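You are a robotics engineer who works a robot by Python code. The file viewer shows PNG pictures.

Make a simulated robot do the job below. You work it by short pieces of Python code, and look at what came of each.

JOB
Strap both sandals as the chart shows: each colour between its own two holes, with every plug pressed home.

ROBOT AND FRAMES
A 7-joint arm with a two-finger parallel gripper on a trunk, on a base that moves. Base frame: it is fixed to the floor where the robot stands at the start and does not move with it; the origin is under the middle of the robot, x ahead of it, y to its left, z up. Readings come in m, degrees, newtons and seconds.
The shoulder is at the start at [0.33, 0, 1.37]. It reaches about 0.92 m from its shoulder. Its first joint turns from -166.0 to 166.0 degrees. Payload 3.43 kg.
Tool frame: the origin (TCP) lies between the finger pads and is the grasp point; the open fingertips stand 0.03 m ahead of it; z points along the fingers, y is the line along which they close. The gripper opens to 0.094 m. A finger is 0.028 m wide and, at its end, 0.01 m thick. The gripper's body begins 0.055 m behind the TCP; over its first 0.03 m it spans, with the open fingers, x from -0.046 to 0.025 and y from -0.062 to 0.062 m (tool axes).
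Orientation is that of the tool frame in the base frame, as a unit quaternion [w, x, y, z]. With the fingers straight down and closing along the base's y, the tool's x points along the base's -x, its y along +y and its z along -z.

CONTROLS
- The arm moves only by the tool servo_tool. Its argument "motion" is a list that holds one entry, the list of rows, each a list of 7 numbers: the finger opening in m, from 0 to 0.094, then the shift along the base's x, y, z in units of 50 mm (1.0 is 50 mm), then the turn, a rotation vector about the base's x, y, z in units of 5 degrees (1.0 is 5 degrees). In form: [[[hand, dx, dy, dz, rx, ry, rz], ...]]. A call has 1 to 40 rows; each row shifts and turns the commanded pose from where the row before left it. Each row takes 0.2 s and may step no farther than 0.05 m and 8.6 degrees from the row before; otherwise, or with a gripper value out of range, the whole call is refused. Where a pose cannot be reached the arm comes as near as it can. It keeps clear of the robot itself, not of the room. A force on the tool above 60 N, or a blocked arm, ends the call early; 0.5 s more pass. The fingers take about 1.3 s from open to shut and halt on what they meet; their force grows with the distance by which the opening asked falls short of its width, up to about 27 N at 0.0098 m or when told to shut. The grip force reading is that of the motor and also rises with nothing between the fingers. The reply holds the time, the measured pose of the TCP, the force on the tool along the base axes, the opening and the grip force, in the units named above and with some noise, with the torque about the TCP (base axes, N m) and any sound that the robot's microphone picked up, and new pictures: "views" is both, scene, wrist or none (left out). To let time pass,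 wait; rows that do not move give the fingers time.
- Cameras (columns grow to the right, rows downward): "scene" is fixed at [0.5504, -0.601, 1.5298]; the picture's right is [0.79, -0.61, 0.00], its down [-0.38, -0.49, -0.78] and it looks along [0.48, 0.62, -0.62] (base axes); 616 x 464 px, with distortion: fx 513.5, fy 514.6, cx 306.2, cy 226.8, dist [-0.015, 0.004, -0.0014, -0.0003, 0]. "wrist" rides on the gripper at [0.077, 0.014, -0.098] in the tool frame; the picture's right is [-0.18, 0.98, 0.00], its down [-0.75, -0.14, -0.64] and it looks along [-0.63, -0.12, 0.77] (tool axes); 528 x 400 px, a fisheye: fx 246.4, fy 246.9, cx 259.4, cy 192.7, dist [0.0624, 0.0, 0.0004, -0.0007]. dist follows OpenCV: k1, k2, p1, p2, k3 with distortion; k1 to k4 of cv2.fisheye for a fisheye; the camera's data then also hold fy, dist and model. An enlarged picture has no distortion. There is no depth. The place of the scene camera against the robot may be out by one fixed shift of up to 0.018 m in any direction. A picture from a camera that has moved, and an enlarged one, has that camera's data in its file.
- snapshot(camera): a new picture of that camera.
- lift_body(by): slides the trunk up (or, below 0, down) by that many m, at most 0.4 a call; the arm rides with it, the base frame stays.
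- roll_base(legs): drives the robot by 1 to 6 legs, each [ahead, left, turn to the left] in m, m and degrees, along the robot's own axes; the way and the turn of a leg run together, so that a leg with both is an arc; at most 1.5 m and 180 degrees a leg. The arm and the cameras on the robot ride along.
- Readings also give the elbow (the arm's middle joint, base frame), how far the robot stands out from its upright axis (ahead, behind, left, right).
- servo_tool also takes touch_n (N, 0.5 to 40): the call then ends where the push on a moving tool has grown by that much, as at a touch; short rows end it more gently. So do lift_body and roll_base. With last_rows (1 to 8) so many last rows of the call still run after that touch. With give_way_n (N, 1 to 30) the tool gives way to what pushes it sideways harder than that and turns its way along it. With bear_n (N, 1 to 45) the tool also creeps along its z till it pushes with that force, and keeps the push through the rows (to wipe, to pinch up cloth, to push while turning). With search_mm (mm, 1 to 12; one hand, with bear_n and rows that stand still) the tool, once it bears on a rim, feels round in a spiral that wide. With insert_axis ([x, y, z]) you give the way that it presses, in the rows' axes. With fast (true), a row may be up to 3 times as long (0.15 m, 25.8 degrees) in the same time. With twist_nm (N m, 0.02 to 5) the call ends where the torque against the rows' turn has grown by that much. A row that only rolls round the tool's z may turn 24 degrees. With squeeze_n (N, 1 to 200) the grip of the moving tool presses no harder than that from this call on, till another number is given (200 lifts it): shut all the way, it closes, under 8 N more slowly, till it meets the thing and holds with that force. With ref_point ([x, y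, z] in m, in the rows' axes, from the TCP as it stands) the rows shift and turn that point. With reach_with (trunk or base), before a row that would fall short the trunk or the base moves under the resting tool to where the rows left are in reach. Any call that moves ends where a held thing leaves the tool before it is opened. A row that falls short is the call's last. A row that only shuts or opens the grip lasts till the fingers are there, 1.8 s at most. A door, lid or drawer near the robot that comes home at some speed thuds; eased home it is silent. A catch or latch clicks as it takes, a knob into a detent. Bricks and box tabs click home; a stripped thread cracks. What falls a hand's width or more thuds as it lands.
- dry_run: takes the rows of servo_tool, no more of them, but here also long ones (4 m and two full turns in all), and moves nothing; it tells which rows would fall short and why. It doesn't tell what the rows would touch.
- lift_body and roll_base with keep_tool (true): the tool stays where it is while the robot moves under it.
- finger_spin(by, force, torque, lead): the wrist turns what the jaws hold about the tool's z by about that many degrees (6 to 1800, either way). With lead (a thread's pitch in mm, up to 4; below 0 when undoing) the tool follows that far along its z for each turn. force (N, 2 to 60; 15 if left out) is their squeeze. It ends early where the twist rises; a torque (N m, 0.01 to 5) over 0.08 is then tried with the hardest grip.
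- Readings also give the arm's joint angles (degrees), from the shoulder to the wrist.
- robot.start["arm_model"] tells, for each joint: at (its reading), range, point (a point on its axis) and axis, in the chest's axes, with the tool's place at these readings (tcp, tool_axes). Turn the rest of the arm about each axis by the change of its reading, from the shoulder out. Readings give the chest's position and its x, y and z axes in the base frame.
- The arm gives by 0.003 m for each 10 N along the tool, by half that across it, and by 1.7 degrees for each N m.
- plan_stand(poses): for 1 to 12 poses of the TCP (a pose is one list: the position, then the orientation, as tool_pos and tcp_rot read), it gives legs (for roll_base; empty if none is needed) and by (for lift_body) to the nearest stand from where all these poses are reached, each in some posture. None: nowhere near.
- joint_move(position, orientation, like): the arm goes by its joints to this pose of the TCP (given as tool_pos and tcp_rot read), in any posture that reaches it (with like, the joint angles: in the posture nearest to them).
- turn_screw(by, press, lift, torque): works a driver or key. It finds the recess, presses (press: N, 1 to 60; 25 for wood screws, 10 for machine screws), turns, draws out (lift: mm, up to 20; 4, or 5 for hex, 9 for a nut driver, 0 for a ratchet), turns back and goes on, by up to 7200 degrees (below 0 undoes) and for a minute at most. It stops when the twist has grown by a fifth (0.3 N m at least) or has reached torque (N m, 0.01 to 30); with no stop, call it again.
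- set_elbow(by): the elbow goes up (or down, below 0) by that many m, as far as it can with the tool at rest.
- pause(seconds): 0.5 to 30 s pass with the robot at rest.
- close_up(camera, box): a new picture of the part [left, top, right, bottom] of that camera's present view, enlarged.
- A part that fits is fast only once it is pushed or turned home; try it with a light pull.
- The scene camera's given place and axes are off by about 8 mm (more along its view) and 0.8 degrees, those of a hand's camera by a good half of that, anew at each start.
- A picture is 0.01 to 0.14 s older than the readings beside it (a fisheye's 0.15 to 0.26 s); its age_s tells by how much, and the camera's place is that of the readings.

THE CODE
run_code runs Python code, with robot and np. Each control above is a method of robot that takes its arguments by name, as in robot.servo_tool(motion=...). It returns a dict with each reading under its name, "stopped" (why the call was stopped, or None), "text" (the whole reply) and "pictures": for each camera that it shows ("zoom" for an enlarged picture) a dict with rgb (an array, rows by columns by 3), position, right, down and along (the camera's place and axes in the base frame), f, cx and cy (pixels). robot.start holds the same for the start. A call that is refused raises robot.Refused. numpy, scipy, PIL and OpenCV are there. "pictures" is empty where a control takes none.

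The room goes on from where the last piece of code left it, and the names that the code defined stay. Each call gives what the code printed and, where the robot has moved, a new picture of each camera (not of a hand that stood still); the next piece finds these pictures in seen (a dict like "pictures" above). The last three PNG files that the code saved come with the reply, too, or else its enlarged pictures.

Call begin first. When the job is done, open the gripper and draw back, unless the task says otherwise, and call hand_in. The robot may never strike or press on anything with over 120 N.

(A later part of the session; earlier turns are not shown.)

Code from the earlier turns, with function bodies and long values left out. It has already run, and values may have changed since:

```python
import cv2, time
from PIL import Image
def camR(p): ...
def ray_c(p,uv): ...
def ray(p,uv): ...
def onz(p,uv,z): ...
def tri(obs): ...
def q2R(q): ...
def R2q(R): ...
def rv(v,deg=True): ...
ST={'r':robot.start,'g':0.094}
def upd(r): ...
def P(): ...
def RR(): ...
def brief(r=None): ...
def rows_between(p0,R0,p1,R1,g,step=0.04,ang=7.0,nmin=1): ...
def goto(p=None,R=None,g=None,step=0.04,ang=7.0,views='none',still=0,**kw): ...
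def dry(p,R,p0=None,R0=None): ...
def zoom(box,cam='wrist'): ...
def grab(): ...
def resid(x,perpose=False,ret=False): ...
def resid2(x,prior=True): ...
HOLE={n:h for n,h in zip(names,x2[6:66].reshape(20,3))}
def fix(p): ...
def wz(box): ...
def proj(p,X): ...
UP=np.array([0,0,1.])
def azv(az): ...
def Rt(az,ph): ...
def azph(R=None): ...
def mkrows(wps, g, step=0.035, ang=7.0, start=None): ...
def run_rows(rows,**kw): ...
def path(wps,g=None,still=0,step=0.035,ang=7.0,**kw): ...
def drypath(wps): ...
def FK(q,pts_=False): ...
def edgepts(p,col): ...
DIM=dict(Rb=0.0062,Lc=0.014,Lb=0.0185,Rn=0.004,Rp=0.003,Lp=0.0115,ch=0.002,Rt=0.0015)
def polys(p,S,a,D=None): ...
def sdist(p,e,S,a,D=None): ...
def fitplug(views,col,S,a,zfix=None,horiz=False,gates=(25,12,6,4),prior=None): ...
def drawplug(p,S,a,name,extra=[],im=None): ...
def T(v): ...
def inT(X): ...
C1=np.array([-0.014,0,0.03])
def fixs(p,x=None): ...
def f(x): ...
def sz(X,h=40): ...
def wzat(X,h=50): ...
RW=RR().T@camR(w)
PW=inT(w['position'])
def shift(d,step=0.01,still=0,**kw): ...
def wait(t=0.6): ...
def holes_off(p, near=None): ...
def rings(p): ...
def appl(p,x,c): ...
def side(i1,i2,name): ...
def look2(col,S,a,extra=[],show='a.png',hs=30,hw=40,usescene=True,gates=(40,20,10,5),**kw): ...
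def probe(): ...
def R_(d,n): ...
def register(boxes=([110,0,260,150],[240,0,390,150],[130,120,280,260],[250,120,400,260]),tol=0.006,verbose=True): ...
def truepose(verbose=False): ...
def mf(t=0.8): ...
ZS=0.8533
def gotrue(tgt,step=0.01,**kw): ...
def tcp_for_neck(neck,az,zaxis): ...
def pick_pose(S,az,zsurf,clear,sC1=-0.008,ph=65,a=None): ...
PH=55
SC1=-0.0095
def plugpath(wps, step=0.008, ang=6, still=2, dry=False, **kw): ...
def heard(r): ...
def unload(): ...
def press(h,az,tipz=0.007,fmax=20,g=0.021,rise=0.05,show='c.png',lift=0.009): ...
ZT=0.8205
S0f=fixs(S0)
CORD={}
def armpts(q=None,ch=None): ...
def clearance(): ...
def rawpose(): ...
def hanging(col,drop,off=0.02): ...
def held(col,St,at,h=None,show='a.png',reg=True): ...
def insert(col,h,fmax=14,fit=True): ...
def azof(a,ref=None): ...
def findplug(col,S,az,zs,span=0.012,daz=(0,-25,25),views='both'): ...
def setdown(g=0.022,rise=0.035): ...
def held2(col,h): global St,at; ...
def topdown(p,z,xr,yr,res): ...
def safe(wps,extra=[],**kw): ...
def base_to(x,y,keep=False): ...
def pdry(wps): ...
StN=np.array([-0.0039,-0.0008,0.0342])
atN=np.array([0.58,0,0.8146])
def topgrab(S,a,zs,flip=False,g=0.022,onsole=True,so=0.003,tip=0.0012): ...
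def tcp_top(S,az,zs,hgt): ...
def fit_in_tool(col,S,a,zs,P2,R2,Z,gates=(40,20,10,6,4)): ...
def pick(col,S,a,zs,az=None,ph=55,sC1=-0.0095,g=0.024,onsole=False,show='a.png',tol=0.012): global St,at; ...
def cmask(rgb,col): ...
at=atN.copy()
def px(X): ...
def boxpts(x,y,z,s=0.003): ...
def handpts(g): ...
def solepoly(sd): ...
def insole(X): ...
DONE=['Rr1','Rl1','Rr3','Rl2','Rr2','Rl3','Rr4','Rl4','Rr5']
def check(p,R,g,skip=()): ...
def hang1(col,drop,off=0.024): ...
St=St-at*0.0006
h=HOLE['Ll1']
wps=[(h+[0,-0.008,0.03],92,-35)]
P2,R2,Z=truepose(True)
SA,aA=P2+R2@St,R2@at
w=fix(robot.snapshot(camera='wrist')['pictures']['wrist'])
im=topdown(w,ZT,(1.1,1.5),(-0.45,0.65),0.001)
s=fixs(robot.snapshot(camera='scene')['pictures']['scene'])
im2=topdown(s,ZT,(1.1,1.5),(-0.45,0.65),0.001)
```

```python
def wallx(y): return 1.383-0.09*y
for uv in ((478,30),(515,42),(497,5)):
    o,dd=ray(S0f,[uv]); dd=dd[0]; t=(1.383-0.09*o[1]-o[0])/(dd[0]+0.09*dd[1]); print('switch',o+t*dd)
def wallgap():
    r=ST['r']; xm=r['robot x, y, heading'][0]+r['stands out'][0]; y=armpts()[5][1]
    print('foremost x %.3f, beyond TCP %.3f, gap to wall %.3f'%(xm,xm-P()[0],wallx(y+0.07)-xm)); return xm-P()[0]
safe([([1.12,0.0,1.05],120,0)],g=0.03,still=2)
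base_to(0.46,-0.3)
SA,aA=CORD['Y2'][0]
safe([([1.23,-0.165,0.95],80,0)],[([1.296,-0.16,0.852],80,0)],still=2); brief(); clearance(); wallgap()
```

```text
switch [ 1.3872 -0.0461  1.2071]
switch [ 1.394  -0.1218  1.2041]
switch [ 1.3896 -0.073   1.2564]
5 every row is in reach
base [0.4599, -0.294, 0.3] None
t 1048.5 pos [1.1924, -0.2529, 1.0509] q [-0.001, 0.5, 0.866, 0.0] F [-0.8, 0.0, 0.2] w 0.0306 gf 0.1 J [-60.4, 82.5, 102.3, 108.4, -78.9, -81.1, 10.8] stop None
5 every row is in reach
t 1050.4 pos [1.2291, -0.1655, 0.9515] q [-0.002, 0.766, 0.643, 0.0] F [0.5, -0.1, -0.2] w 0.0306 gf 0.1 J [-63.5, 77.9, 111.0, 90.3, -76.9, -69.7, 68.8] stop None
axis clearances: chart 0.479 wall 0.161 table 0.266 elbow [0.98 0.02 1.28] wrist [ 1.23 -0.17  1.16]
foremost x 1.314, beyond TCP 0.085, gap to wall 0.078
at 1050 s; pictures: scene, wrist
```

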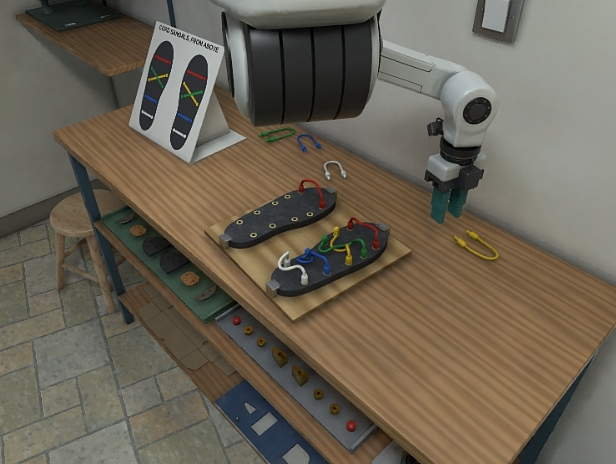

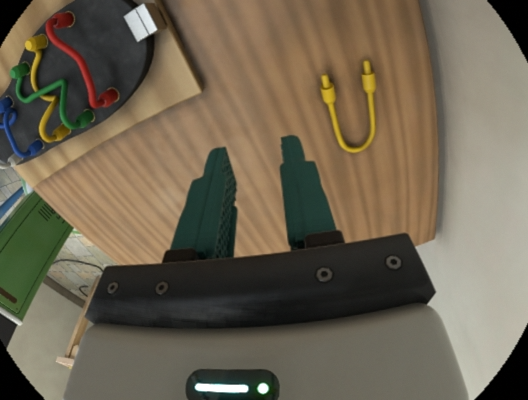

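```python
def trace(col,cen,half=0.07,zc=None,res=0.00025,show='a.png',Z=None):
    zc=ZT+0.003 if zc is None else zc
    Z=wzat(np.array([cen[0],cen[1],zc]),70) if Z is None else Z
    im=topdown(Z,zc,(cen[0]-half,cen[0]+half),(cen[1]-half,cen[1]+half),res)
    g=im.copy()
    for v in np.arange(np.ceil((cen[0]-half)/0.02)*0.02,cen[0]+half,0.02):
        r_=int((cen[0]+half-v)/res); cv2.line(g,(0,r_),(g.shape[1],r_),(255,255,255),1); cv2.putText(g,'%.2f'%v,(2,r_-2),0,0.4,(0,0,0),1)
    for v in np.arange(np.ceil((cen[1]-half)/0.02)*0.02,cen[1]+half,0.02):
        c_=int((cen[1]+half-v)/res); cv2.line(g,(c_,0),(c_,g.shape[0]),(255,255,255),1); cv2.putText(g,'%.2f'%v,(c_+2,12),0,0.4,(0,0,0),1)
    Image.fromarray(g).save(show)
    m=cmask(im,col); rr,cc=np.nonzero(m); return np.c_[cen[0]+half-rr*res,cen[1]+half-cc*res]
pts2=trace('yellow',[1.31,-0.2])
m=pts2[:,1]<pts2[:,1].min()+0.006; print(pts2[m].mean(0),pts2[:,1].min())
```

```text
[ 1.3135 -0.2438] -0.24725000000000003
at 1050 s; pictures: a.png
```

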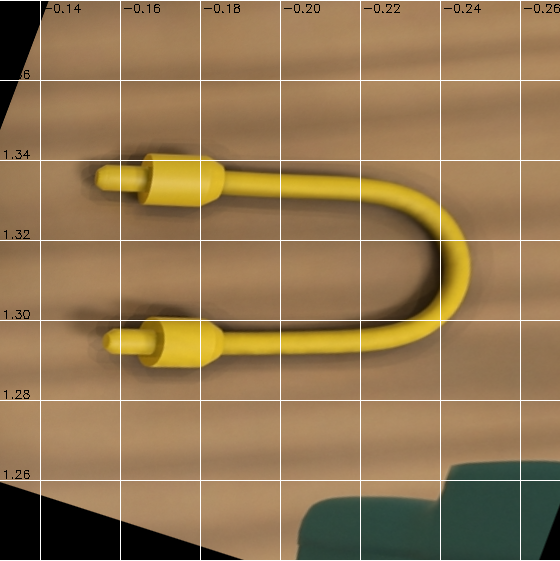

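```python
SA=np.array([1.2946,-0.1685,ZT+0.006]); aA=azv(90); az=74
pA=pick_pose(SA,az,ZT,0.04,SC1,PH,aA)
safe([(pA+[-0.06,0,0.04],az,PH)],[(pA,az,PH),(pA-[0,0,0.04],az,PH)],g=0.026,still=2); brief(); b=wallgap()
print('expected gap at the pick',wallx(-0.28)-(pA[0]+b))
```

```text
6 every row is in reach
t 1052.5 pos [1.2316, -0.1937, 0.9265] q [-0.279, 0.708, 0.532, 0.371] F [-0.2, -0.1, -0.3] w 0.0264 gf 0.1 J [-31.8, 78.3, 127.2, 91.1, -43.4, -100.8, 30.7] stop None
foremost x 1.294, beyond TCP 0.062, gap to wall 0.115
expected gap at the pick 0.05644091066111989
at 1053 s; pictures: scene, wrist
```

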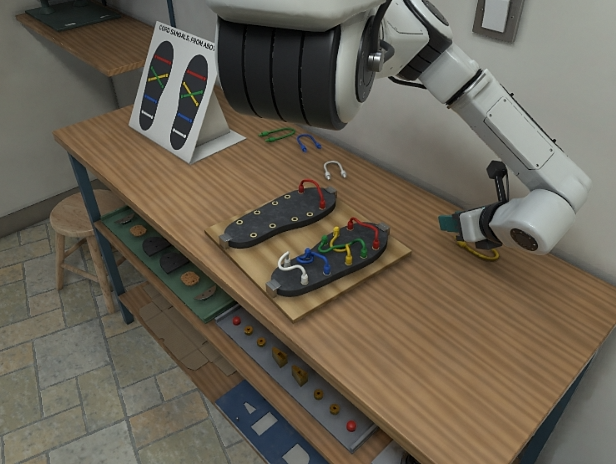

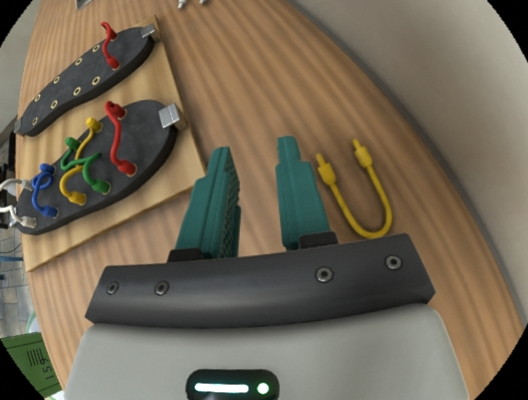

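```python
az=78; pA=pick_pose(SA,az,ZT,0.04,SC1,PH,aA)
safe([(pA,az,PH)],still=2); wallgap()
pick('yellow',SA,aA,ZT,az=az,g=0.025); wallgap()
shift([-0.01,0,0.03],0.008); wait(0.5)
S_,a_,St2,at2,q=held('yellow',St,at,None,show='b.png',reg=False); print(St2,at2,q); brief()
```

```text
1 every row is in reach
foremost x 1.361, beyond TCP 0.070, gap to wall 0.048
hover fit [ 1.2935 -0.1663  0.8253] moved [-1.1  2.2 -1.2] 91.6 (562, 1.3305107661327626)
STOPPED stopped in row 8: the force on the tool changed by as much as was asked; the commanded pose now lies on the row's line, as far along as the tool got
touch True C1 height -1.1 s(C1) -9.4 lateral 0.0 yaw 13.0 (619, 1.6975797460582787)
grip 0.0101 [-0.0039 -0.0008  0.0342] [0.574  0.     0.8188]
foremost x 1.358, beyond TCP 0.069, gap to wall 0.051
[-0.003  -0.0009  0.0353] [ 0.5748 -0.0068  0.8183] (328, 2.0716289958478584)
t 1064.9 pos [1.2783, -0.1913, 0.878] q [-0.29, 0.691, 0.558, 0.358] F [-0.1, -0.6, -0.3] w 0.0101 gf 27.5 J [-27.1, 71.7, 124.1, 71.3, -42.4, -94.4, 37.4] stop None
at 1065 s; pictures: scene, wrist, a.png, b.png
```

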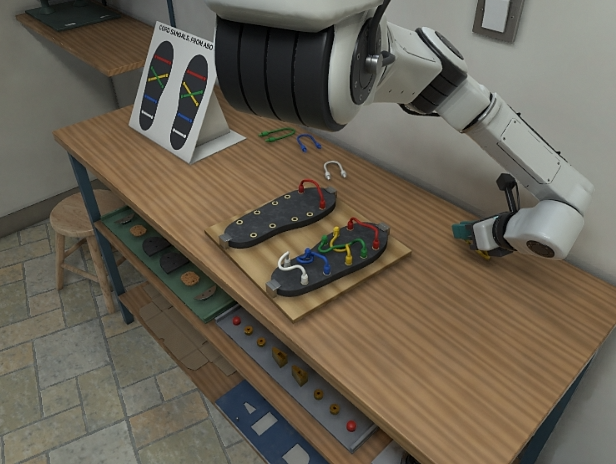

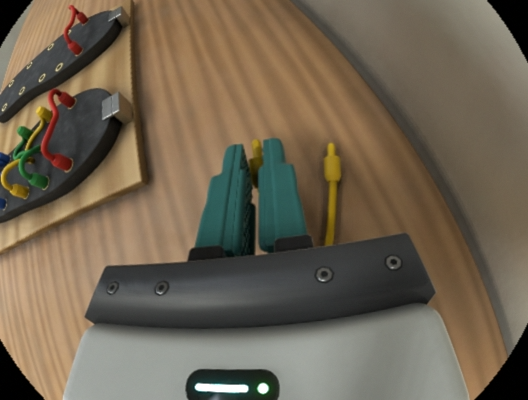

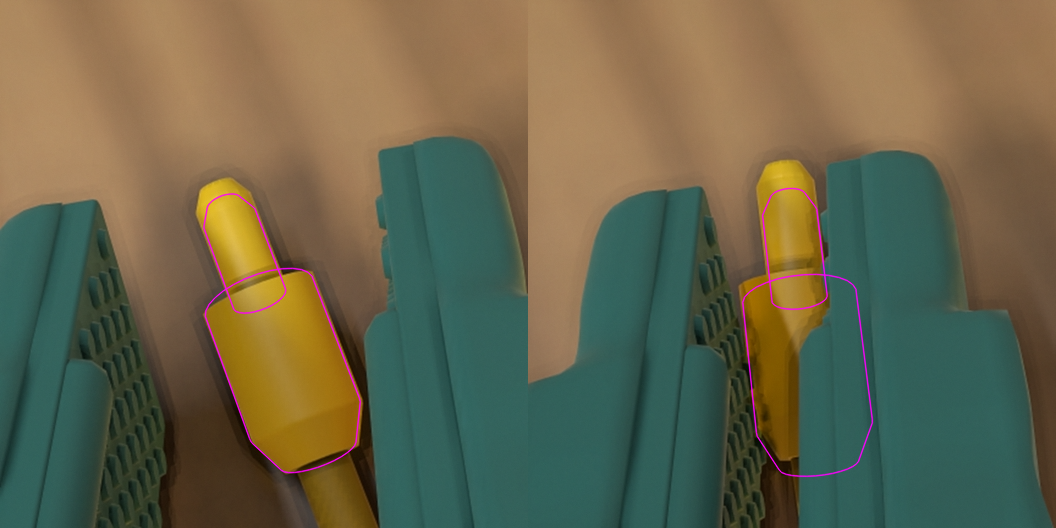

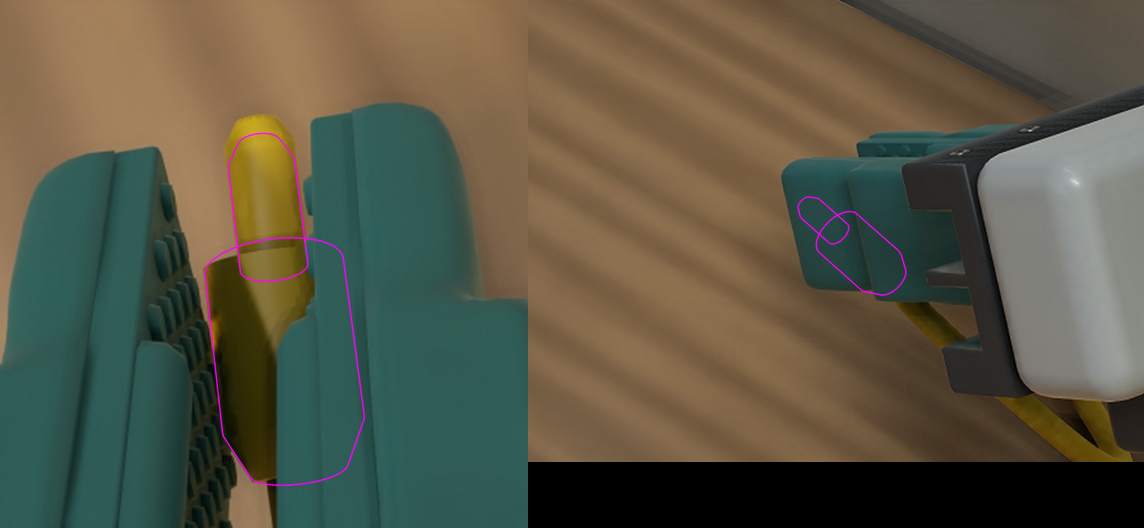

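```python
Zr=wz([222,125,292,195]); Rw=camR(Zr)@RW.T; Pw=Zr['position']-Rw@PW
ims=[]
for th in (35,45,55):
    a0=np.array([np.sin(np.radians(th)),0,np.cos(np.radians(th))])
    S,a,q,_=fitplug([Zr],'yellow',Pw+Rw@(C1+[0.011,-0.001,0.004]),Rw@a0,gates=(30,12,5),prior=lambda S,a:np.r_[np.ones(60)*(Rw.T@a)[1]*100,np.ones(30)*((Rw.T@(S-a*0.009-Pw)-(StN-atN*0.009))@np.array([-0.53,-0.1,0.84]))*1000])
    b=Rw.T@a; print(th,Rw.T@(S-Pw),np.degrees(np.arctan2(b[0],b[2])),q); ims.append(drawplug(Zr,S,a,None))
side(ims[0],ims[2],'a.png')
```

```text
35 [-0.0011 -0.0005  0.0333] 51.10326985319738 (476, 1.7399181215295203)
45 [-0.001  -0.0005  0.0333] 51.71066889342635 (472, 2.2220325067856335)
55 [-0.001  -0.0005  0.0333] 51.734626515477 (471, 2.2205758851749753)
at 1065 s; pictures: a.png
```

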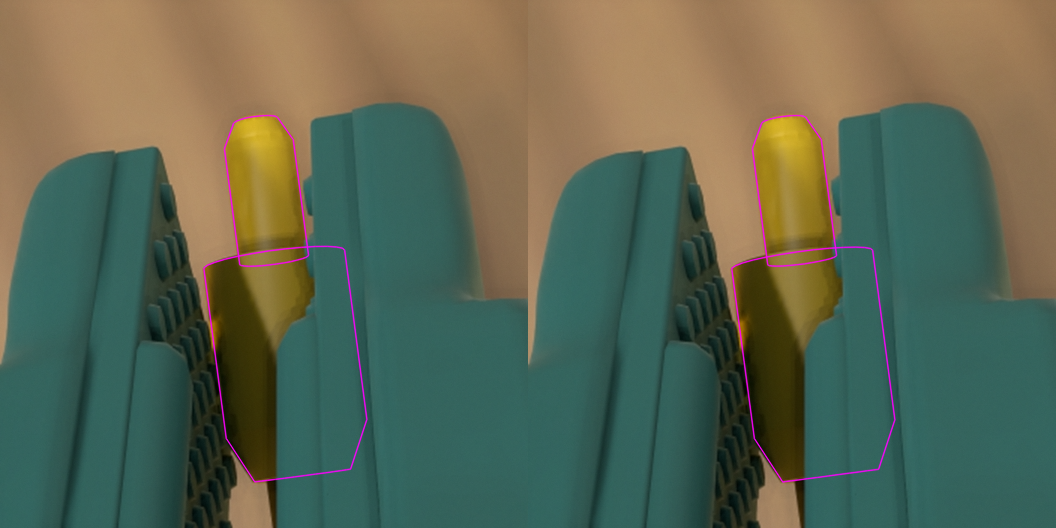

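```python
St=np.array([-0.001,-0.0005,0.0333]); at=np.array([np.sin(np.radians(51)),0,np.cos(np.radians(51))])
wps=[([1.262,-0.17,ZT+0.025],75,39),([1.255,-0.155,ZT+0.012],72,39)]
pdry(wps); plugpath(wps); wallgap()
shift([0,0,-0.01],0.001,touch_n=2.5); shift([0,0,0.0004]); wait(0.5)
S_=T(St); ST['g']=0.026; run_rows(R_([0,0,0],3)); shift([0,0,0.025],0.006); wait(0.5)
Z=wzat(S_,45); Zs=sz(S_,22)
S1,a1,q,_=fitplug([Z],'yellow',[S_[0],S_[1],ZT+0.005],azv(72),zfix=ZT+0.005,gates=(50,25,10,5)); print(S1,a1,q)
side(drawplug(Z,S1,a1,None),drawplug(Zs,S1,a1,None),'a.png')
```

```text
3 every row is in reach
foremost x 1.314, beyond TCP 0.066, gap to wall 0.090
STOPPED stopped in row 10: the force on the tool changed by as much as was asked; the commanded pose now lies on the row's line, as far along as the tool got
[ 1.2538 -0.1555  0.8255] [0.1953 0.9785 0.0668] (573, 1.2729271520751595)
at 1073 s; pictures: scene, wrist, a.png
```

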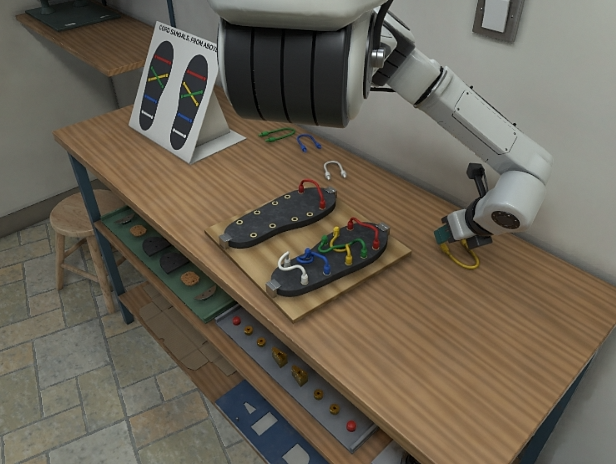

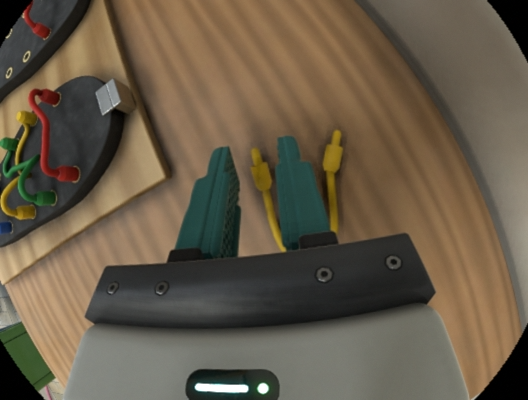

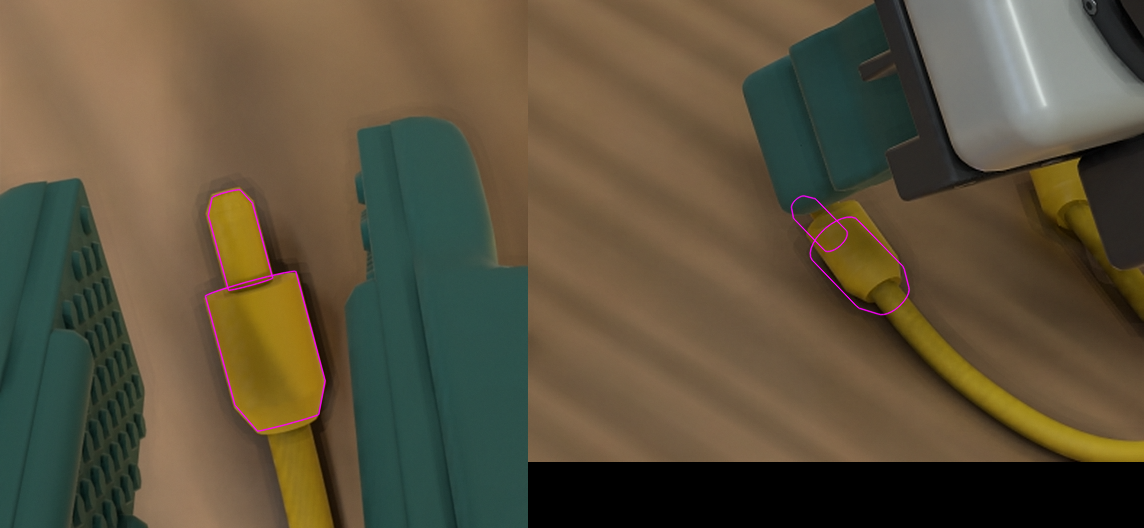

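```python
def inhand(col,show='b.png',ths=(35,50)):
    Zr=wz([222,125,292,195]); Rw=camR(Zr)@RW.T; Pw=Zr['position']-Rw@PW; best=None
    for th in ths:
        a0=np.array([np.sin(np.radians(th)),0,np.cos(np.radians(th))])
        S,a,q,_=fitplug([Zr],col,Pw+Rw@St,Rw@a0,gates=(30,12,5),prior=lambda S,a:np.r_[np.ones(60)*(Rw.T@a)[1]*100,np.ones(30)*((Rw.T@(S-a*0.009-Pw)-(St-at*0.009))@np.array([-0.53,-0.1,0.84]))*1000])
        b=Rw.T@a; print('in hand',Rw.T@(S-Pw),round(np.degrees(np.arctan2(b[0],b[2])),1),q)
        if best is None or q[1]<best[2][1]: best=(S,a,q)
    side(drawplug(Zr,Pw+Rw@St,Rw@at,None),drawplug(Zr,best[0],best[1],None),show)
SA=np.array([1.254,-0.1555,ZT+0.006]); aA=azv(78)
pA=pick_pose(SA,78,ZT,0.03,SC1,PH,aA)
safe([(pA,78,PH)],still=2); wallgap()
pick('yellow',SA,aA,ZT,g=0.024)
shift([-0.005,0,0.03],0.008); wait(0.5); inhand('yellow')
```

```text
2 every row is in reach
foremost x 1.320, beyond TCP 0.072, gap to wall 0.088
hover fit [ 1.2536 -0.1558  0.8253] moved [-0.4 -0.3 -1.2] 78.8 (487, 1.363502630842799)
STOPPED stopped in row 8: the force on the tool changed by as much as was asked; the commanded pose now lies on the row's line, as far along as the tool got
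touch True C1 height -0.9 s(C1) -9.1 lateral -0.3 yaw -0.4 (576, 2.396135707616092)
Traceback (most recent call last):
  File "code112", line 12, in <module>
    pick('yellow',SA,aA,ZT,g=0.024)
    ~~~~^^^^^^^^^^^^^^^^^^^^^^^^^^^
  File "code81", line 25, in pick
    side(i1,drawplug(Z,S2,a2,None),show); raise RuntimeError('not down')
                                          ^^^^^^^^^^^^^^^^^^^^^^^^^^^^^^
RuntimeError: not down
at 1082 s; pictures: scene, wrist, a.png
```

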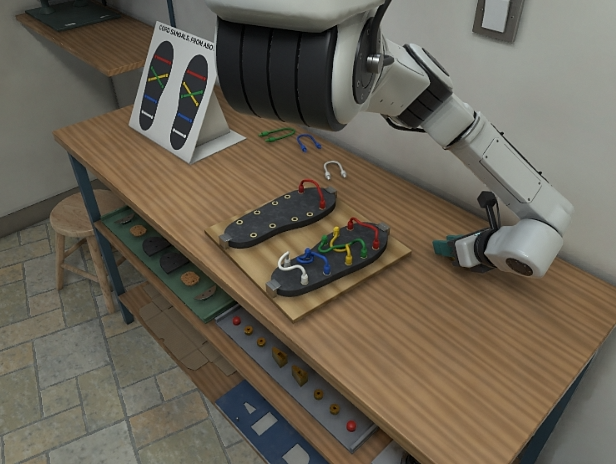

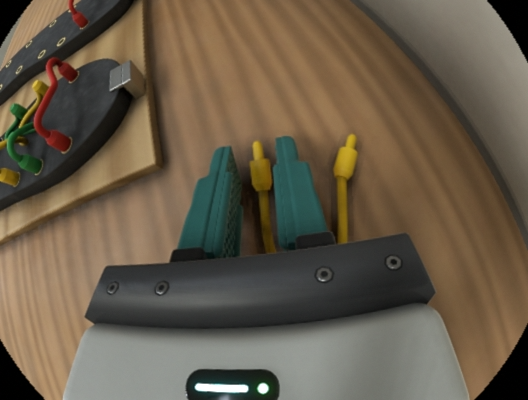

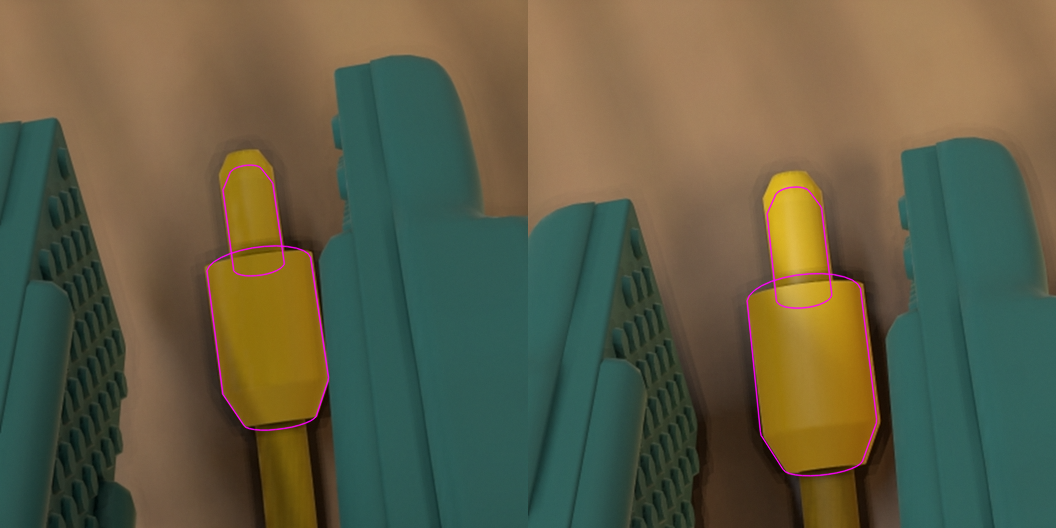

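```python
def fit_pitched(col,S,a,zs):
    P2,R2,Z=rawpose(); Z=wzat(S,42)
    S2,a2,q,_=fitplug([Z],col,S,a,gates=(40,20,8,4),prior=lambda S,a:np.ones(100)*((S-a*0.014)[2]-zs-0.006)*3000)
    return S2,a2,q,P2,R2,Z
P2,R2,Z=rawpose(); e=(P2+R2@C1)[2]-ZT
S2,a2,q,P2,R2,Z=fit_pitched('yellow',np.array([1.2536,-0.1558,ZT+0.008]),azv(78.5)+UP*0.2,ZT+e); print(S2,a2,np.degrees(np.arcsin(a2[2])),q)
shift([0,0,0.012],0.004)
ah=a2*[1,1,0]/np.linalg.norm(a2[:2]); az=azof(ah)
safe([(pick_pose(S2,az,ZT,0.012,-0.009,66,ah),az,66),(pick_pose(S2,az,ZT,0.005,-0.009,66,ah),az,66)],still=2,step=0.005,ang=4); wallgap()
r=shift([0,0,-0.01],0.001,touch_n=2.5); wait(0.5)
P2,R2,Z=rawpose(); e=(P2+R2@C1)[2]-ZT
S2,a2,q,P2,R2,Z=fit_pitched('yellow',S2,a2,ZT+e); b=R2.T@a2
print('C1',e,'St',R2.T@(S2-P2),'theta',np.degrees(np.arctan2(b[0],b[2])),b,q,'s(C1)',(P2+R2@C1-S2)@a2)
drawplug(Z,S2,a2,'a.png'); brief()
```

```text
[ 1.2569 -0.157   0.8295] [0.2125 0.9364 0.2793] 16.219783242297726 (674, 1.6734105894796243)
2 every row is in reach
foremost x 1.314, beyond TCP 0.066, gap to wall 0.096
STOPPED stopped in row 8: the force on the tool changed by as much as was asked; the commanded pose now lies on the row's line, as far along as the tool got
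C1 -0.0018301589066573865 St [ 0.001  -0.0018  0.0334] theta 52.26210037798885 [0.7907 0.0187 0.612 ] (660, 2.099827959471269) s(C1) -0.013863528863565263
t 1087.1 pos [1.2481, -0.1867, 0.8448] q [-0.339, 0.656, 0.522, 0.427] F [-0.9, 0.0, 2.3] w 0.0246 gf 0.3 J [-22.7, 64.8, 128.1, 66.2, -34.9, -100.8, 32.3] stop None
at 1087 s; pictures: scene, wrist, a.png
```

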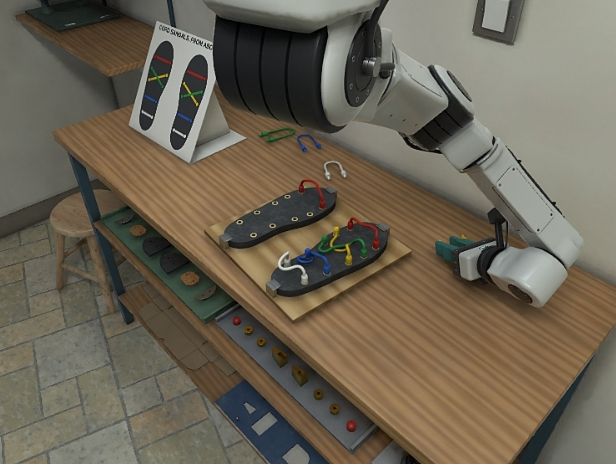

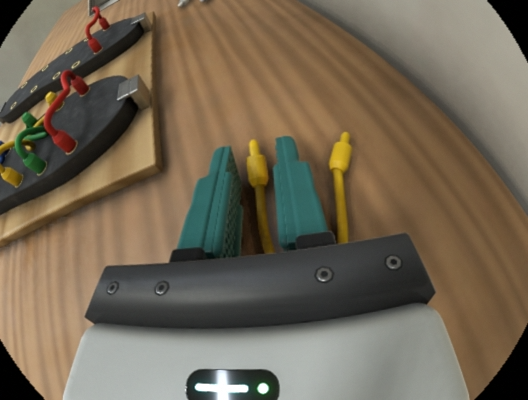

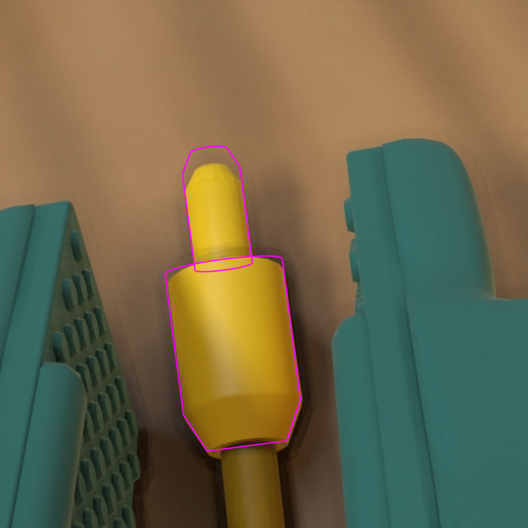

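```python
def fit_pitched(col,S,a,zs):
    P2,R2,Z=rawpose(); best=None; ah=a*[1,1,0]/np.linalg.norm(a[:2])
    for pit in (0,8,15):
        a0=ah*np.cos(np.radians(pit))+UP*np.sin(np.radians(pit))
        for ds in (0,-0.002,-0.004):
            S0_=S+ah*ds; S0_[2]=zs+0.006+0.014*a0[2]
            S2,a2,q,_=fitplug([Z],col,S0_,a0,gates=(25,12,6),prior=lambda S,a:np.ones(100)*((S-a*0.014)[2]-zs-0.006)*3000)
            sc=q[0]/(0.5+q[1])
            if best is None or sc>best[0]: best=(sc,S2,a2,q)
    return (*best[1:],P2,R2,Z)
for k in range(2):
    P2,R2,Z=rawpose(); e=(P2+R2@C1)[2]-ZT
    S2,a2,q,P2,R2,Z=fit_pitched('yellow',S2,a2,ZT+e); b=R2.T@a2; ah=a2*[1,1,0]/np.linalg.norm(a2[:2])
    sh=(P2+R2@C1-S2)@ah; lat=(R2.T@(S2-a2*0.009-P2))[1]
    print('St',R2.T@(S2-P2),'theta',np.degrees(np.arctan2(b[0],b[2])),q,'C1 behind shoulder',sh,'lat',lat)
    if k==0:
        corr=ah*(-0.0085-sh)+R2[:,1]*(lat+0.0005)
        shift([0,0,0.0025]); shift([corr[0],corr[1],0]); shift([0,0,-0.007],0.001,touch_n=2.5); wait(0.5)
drawplug(Z,S2,a2,'a.png')
St=R2.T@(S2-P2); at=b*[1,0,1]; at/=np.linalg.norm(at); St[1]=-0.0008
shift([0,0,0.0007]); ST['g']=0; run_rows(R_([0,0,0],4)); wait(0.5); St=St-R2.T@UP*0.0003
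shift([-0.005,0,0.03],0.008); wait(0.5); print(St,at,ST['r']['gripper_width']); inhand('yellow',ths=(33,42))
```

```text
St [-0.0016 -0.0022  0.0357] theta 37.1513407366756 (631, 1.924904829219521) C1 behind shoulder -0.010199023462881885 lat -0.0021339350138160134
STOPPED stopped in row 5: the force on the tool changed by as much as was asked; the commanded pose now lies on the row's line, as far along as the tool got
St [ 0.     -0.0006  0.0319] theta 51.61084149781407 (729, 2.6663793191045326) C1 behind shoulder -0.007371330925302245 lat -0.0007650768352750022
[-0.0002 -0.0008  0.032 ] [0.7838 0.     0.621 ] 0.0106
in hand [-0.0032 -0.001   0.0346] 40.1 (355, 1.5394075037351829)
in hand [-0.0032 -0.001   0.0346] 40.1 (355, 1.5394228736102513)
at 1095 s; pictures: scene, wrist, a.png, b.png
```

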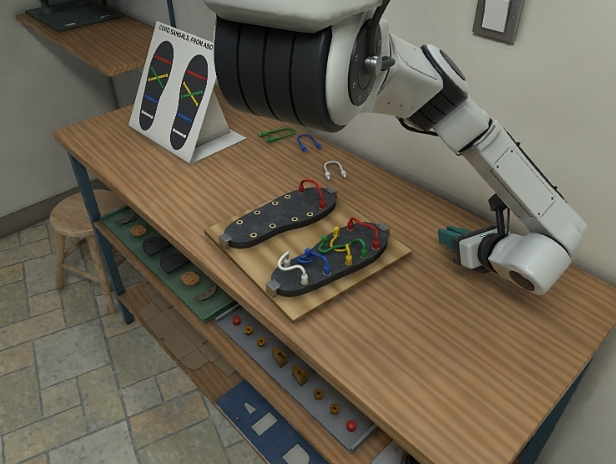

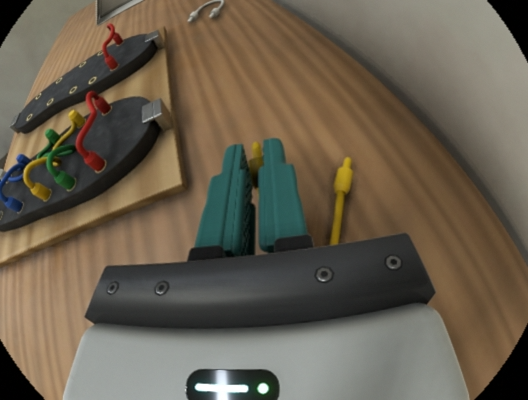

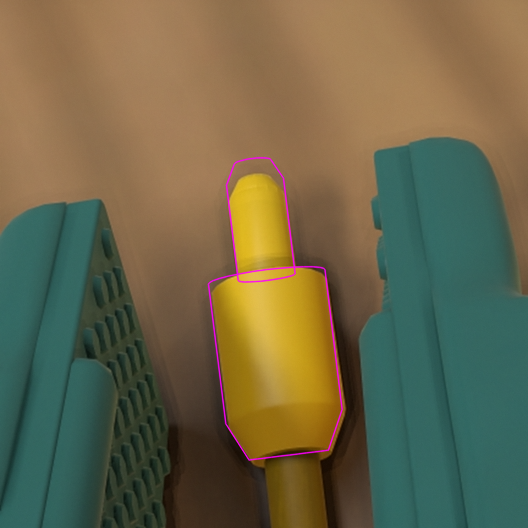

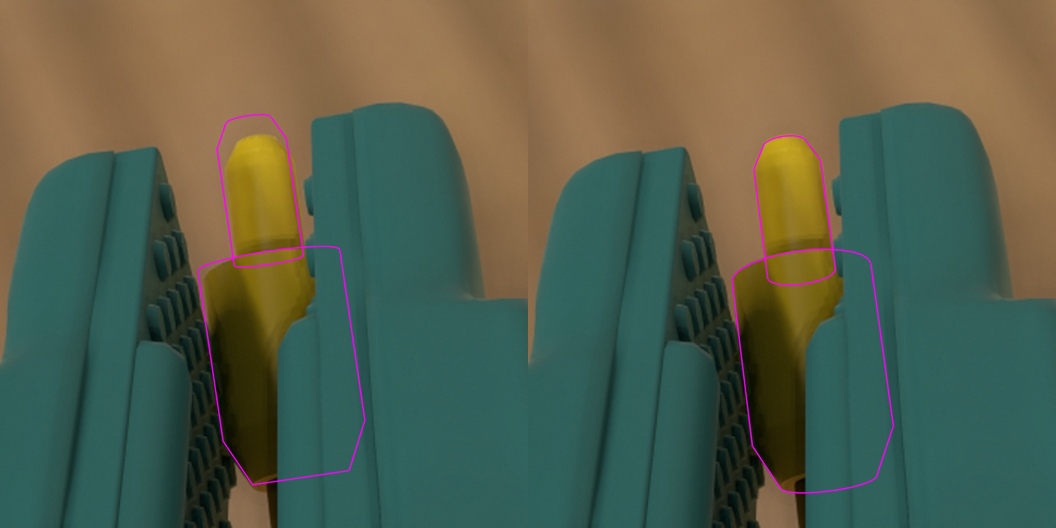

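```python
St=np.array([-0.0031,-0.001,0.0344]); at=np.array([np.sin(np.radians(39)),0,np.cos(np.radians(39))])
safe([(P()+[-0.04,0,0.12],78,55),([1.17,-0.17,1.07],90,10),([1.15,-0.14,1.07],95,-25)],still=2); wallgap()
base_to(0.34,-0.05)
h=HOLE['Ll3']
w0=[([0.945,0.135,ZS+0.15],100,-39)]
pdry(w0+[(h,95,-39)]); plugpath(w0,step=0.02); wait(2); brief(); clearance()
St2,at2,q=held2('yellow',h); print(np.degrees(np.arctan2(at2[0],at2[2])))
import shutil; shutil.copy('a.png','b.png')
SB,aB=hanging('yellow',0.11,0.024); print(SB+aB*DIM['Lp']-[0,0,ZS])
```

```text
9 every row is in reach
foremost x 1.197, beyond TCP 0.046, gap to wall 0.185
base [0.3386, -0.0571, 0.6] None
t 1101.9 pos [1.0276, 0.1023, 1.07] q [0.158, 0.658, 0.722, -0.147] F [0.4, 0.2, -0.8] w 0.0103 gf 26.7 J [-89.4, 69.2, 93.9, 104.3, -92.5, -83.1, 71.0] stop None
5 every row is in reach
t 1106.4 pos [0.9434, 0.1608, 1.0282] q [0.255, 0.604, 0.724, -0.215] F [-0.7, -0.3, -0.4] w 0.0103 gf 26.5 J [-110.4, 61.4, 99.6, 100.4, -99.1, -85.6, 89.6] stop None
axis clearances: chart 0.200 wall 0.463 table 0.313 elbow [0.59 0.26 1.18] wrist [0.92 0.29 1.19]
reg ['Ll4', 'Ll5', 'Lr2', 'Lr3'] [-0.03  0.01 -0.04 -0.13 -1.71  0.1 ] rms 0.018
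reg ['Ll4', 'Ll5', 'Lr2', 'Lr3', 'Lr5'] [-0.11 -0.05  0.01 -0.28 -1.74 -0.33] rms 0.041
St [-0.0031 -0.001   0.0344] -> [-0.0025 -0.0009  0.0344] at [0.6293 0.     0.7771] -> [ 0.6235 -0.017   0.7817] (670, 1.48837090966683) tip [-100.7  -13.1  137.1] [-0.0183 -0.0057 -0.9998]
38.57829243093514
hang offset [   7.2  -20.5 -103.2] [-0.0042 -0.0128 -0.9999] (436, 1.0163183865929823)
[0.9538 0.1163 0.0353]
at 1106 s; pictures: scene, wrist, b.png, a.png
```

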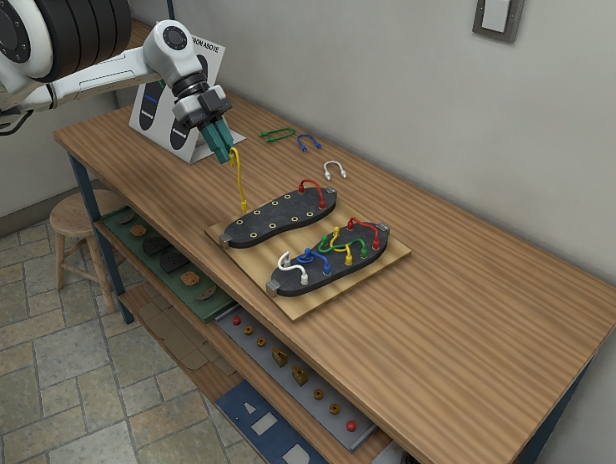

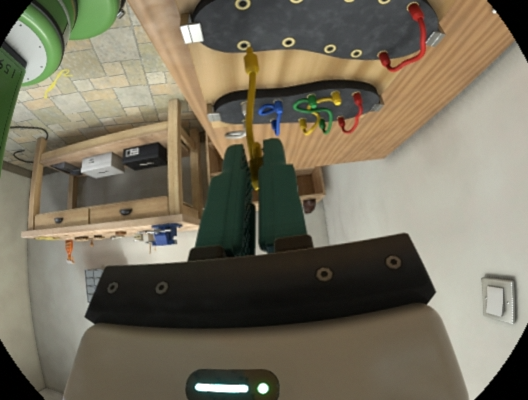

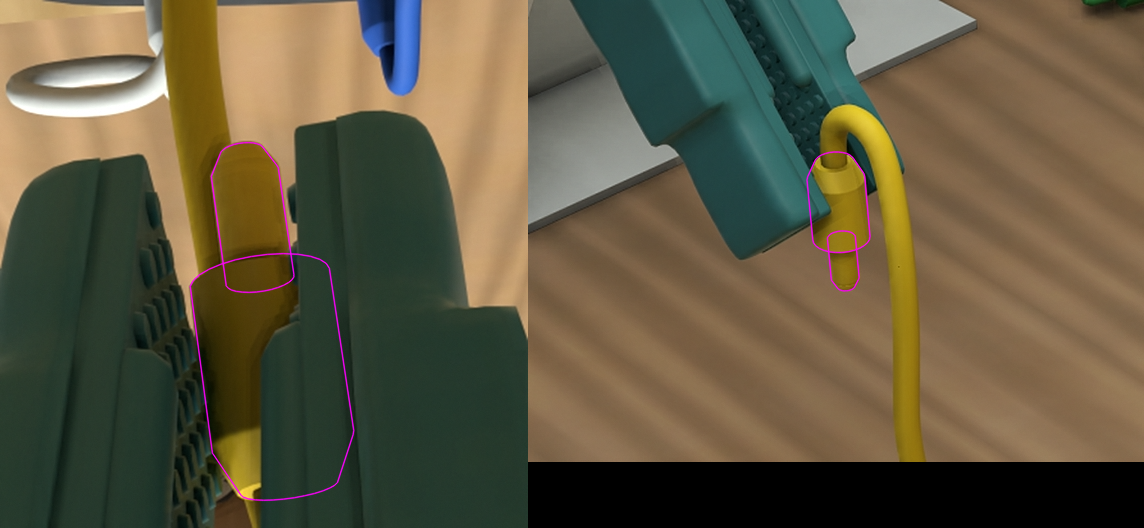

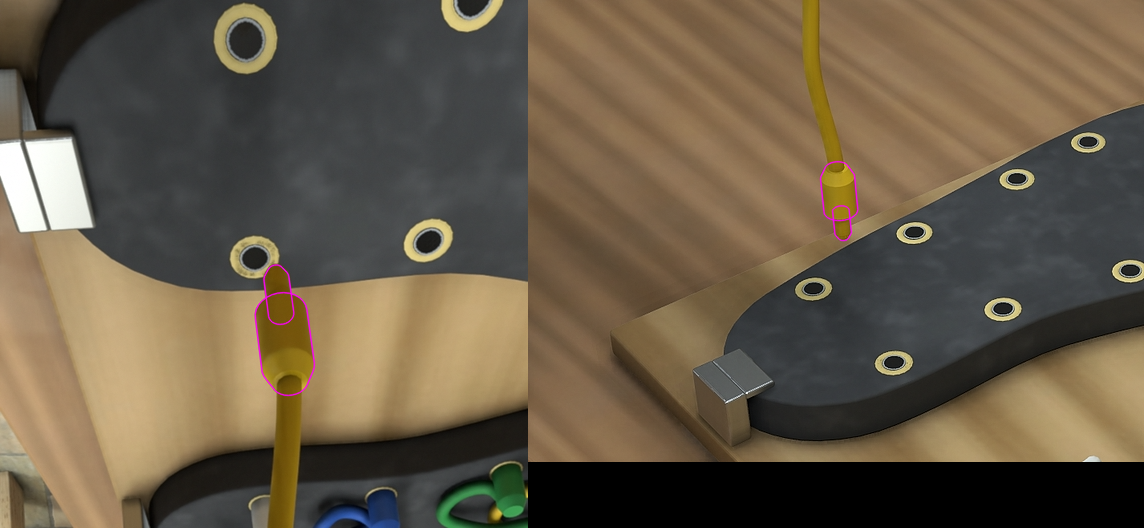

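```python
St=St2.copy(); at=at2*[1,0,1]; at/=np.linalg.norm(at)
tipB=SB+aB*DIM['Lp']; s0=T(St)+np.array([0.94,0.112,ZS])-tipB; u=azv(5)
plugpath([(s0+[0,0,0.008],100,-38.6)],still=5)
wps=[(s0,100,-38.6),(s0+u*0.012-[0,0,0.004],100,-38.6),(s0+u*0.025-[0,0,0.013],99,-38.6),(s0+u*0.045-[0,0,0.028],98,-38.6),(h+[-0.015,0,0.055],96,-38.6),(h+[0,0,0.032],95,-38.6),(h+[0,0,0.022],95,-38.6)]
pdry(wps+[(h,95,-38.6)]); plugpath(wps,step=0.006); wait(0.6); brief(); clearance()
P2,R2,Z=truepose(True); SA,aA=P2+R2@St,R2@at; print((SA+aA*DIM['Lp']-h)*1000)
side(drawplug(Z,SA,aA,None,[h]),drawplug(sz([1.02,0.125,0.87],36),SA,aA,None,[h]),'c.png')
```

```text
8 every row is in reach
t 1115.6 pos [1.047, 0.1701, 0.9021] q [0.243, 0.639, 0.696, -0.221] F [-0.4, 0.1, -0.5] w 0.0103 gf 27.1 J [-87.2, 53.8, 96.7, 67.4, -96.2, -80.4, 107.5] stop None
axis clearances: chart 0.164 wall 0.351 table 0.187 elbow [0.72 0.24 1.15] wrist [1.04 0.3  1.06]
reg ['Ll2', 'Ll4'] [-0.   -0.    0.    0.42 -2.14 -0.52] rms 0.017
[ 0.3631 -3.8828 10.9652]
at 1116 s; pictures: scene, wrist, c.png
```

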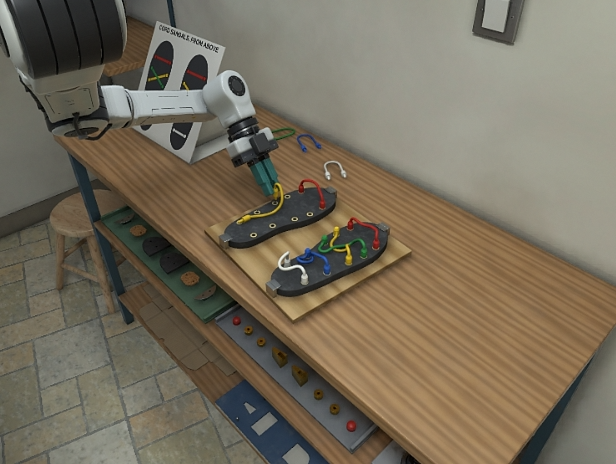

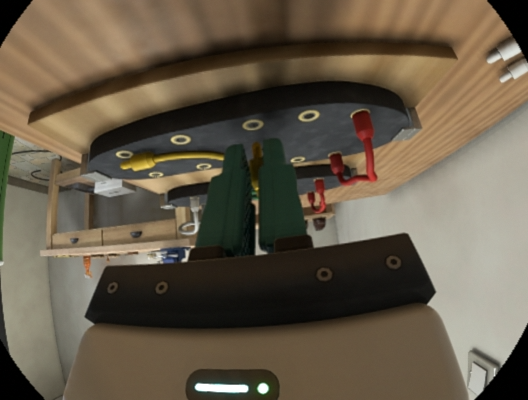

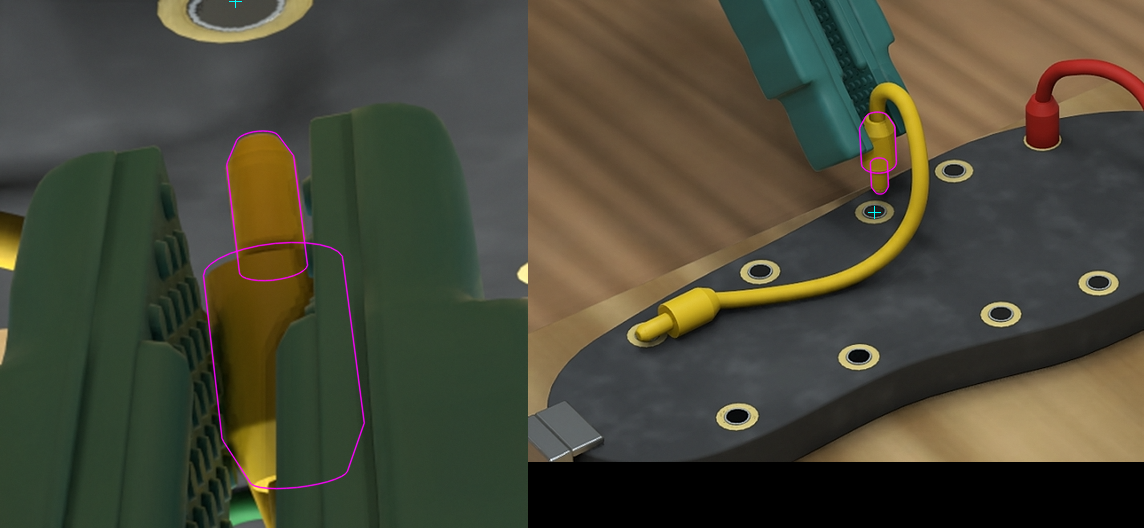

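```python
_rings_src=None
def rings(p):
    rgb=cv2.GaussianBlur(p['rgb'],(0,0),0.7); im=rgb.astype(np.float32)
    y=(im[...,0]+im[...,1])/2; chroma=(im[...,0]+im[...,1])/2-im[...,2]
    out=[]
    for m in [(y>t) for t in (125,100,150,80)]+[(chroma>t) for t in (22,32)]:
        m=m.astype(np.uint8)
        cs,h=cv2.findContours(m,cv2.RETR_CCOMP,cv2.CHAIN_APPROX_NONE)
        if h is None: continue
        for c,hh in zip(cs,h[0]):
            if hh[3]!=-1 or len(c)<25: continue
            A=cv2.contourArea(c)
            (x0,y0),(a,b),an=cv2.fitEllipse(c)
            if min(a,b)<3 or abs(A/(np.pi*a*b/4)-1)>0.03 or min(a,b)/max(a,b)<0.28 or max(a,b)>250: continue
            if c[:,0,0].min()<1 or c[:,0,1].min()<1 or c[:,0,0].max()>m.shape[1]-2 or c[:,0,1].max()>m.shape[0]-2: continue
            if A/cv2.contourArea(cv2.convexHull(c))<0.94: continue
            mm=np.zeros(m.shape,np.uint8); cv2.drawContours(mm,[c],-1,1,-1)
            col=im[(mm>0)&(m>0)].mean(0)
            if col[0]-col[2]<20 or col[2]<0.3*col[0]: continue
            M=cv2.moments(mm,True); u,v=M['m10']/M['m00'],M['m01']/M['m00']
            if any(np.hypot(u-o[0],v-o[1])<8 for o in out): continue
            X=onz(p,(u,v),ZS); dia=max(a,b)*((X-p['position'])@p['along'])/p['f']
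            if not 0.012<dia<0.02: continue
            out.append((u,v,max(a,b),min(a,b)))
    return out
def center2(col,h):
    for tz in (0.005,0.0035):
        P2,R2,Z=truepose()
        S,a,q,Z,Zs=look2(col,P2+R2@St,R2@at,[h],hs=22,hw=35,gates=(15,8,4)); t=S+a*DIM['Lp']; d=h-t
        print('two-view tip',((t-h)*1000).round(1),q,'model',((P2+R2@(St+at*DIM['Lp'])-h)*1000).round(1))
        shift([d[0],d[1],d[2]+tz],0.003); wait(0.5)
center2('yellow',h)
insert('yellow',h,fit=False,fmax=9)
press(h,95,tipz=0.0105,fmax=16.5,rise=0.07); DONE.append('Ll3')
safe([([1.0,0.13,0.97],150,0),([0.965,0.125,0.93],180,0)],g=0.035,still=2); wait(0.5)
SB,aB=findplug('yellow',[0.955,0.125,0.8593],185,ZS); clearance()
```

```text
reg ['Ll2', 'Ll4', 'Lr2', 'Lr4', 'Lr5'] [ 0.02 -0.02  0.02  0.41 -2.1  -0.48] rms 0.018
two-view tip [ 0.3 -3.6 11.4] (639, 1.242012149895238) model [ 0.4 -3.8 11. ]
reg ['Ll2', 'Ll4', 'Lr4'] [ 0.03 -0.03 -0.07 -0.09 -0.45  0.62] rms 0.011
two-view tip [-0.5  0.4  5.2] (620, 1.2846387604565181) model [-0.5  0.3  4.8]
tip [0.5 0.1 2.8] rings 3
tip [0.4 0.1 2.9] rings 3
insert (F,depth) [(0.8, 1.6), (2.4, 2.9), (3.6, 3.8), (4.1, 5.8), (6.2, 6.5), (8.9, 7.6), (11.5, 8.9)] [] F [-1.61 -0.17 11.48]
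!! heard: snap
press w 0.0103 (F,travel) [(3.1, 0.0), (8.0, 0.2), (8.9, 1.9), (11.0, 3.7), (15.3, 3.7), (19.8, 4.0)] ['heard: snap'] tips at 6.8
7 every row is in reach
plug [0.9569 0.1344 0.8592] 182.3 (687, 0.9290665095263578)
axis clearances: chart 0.286 wall 0.423 table 0.244 elbow [0.66 0.25 1.15] wrist [0.97 0.12 1.13]
at 1152 s; pictures: scene, wrist, b.png, c.png, a.png
```

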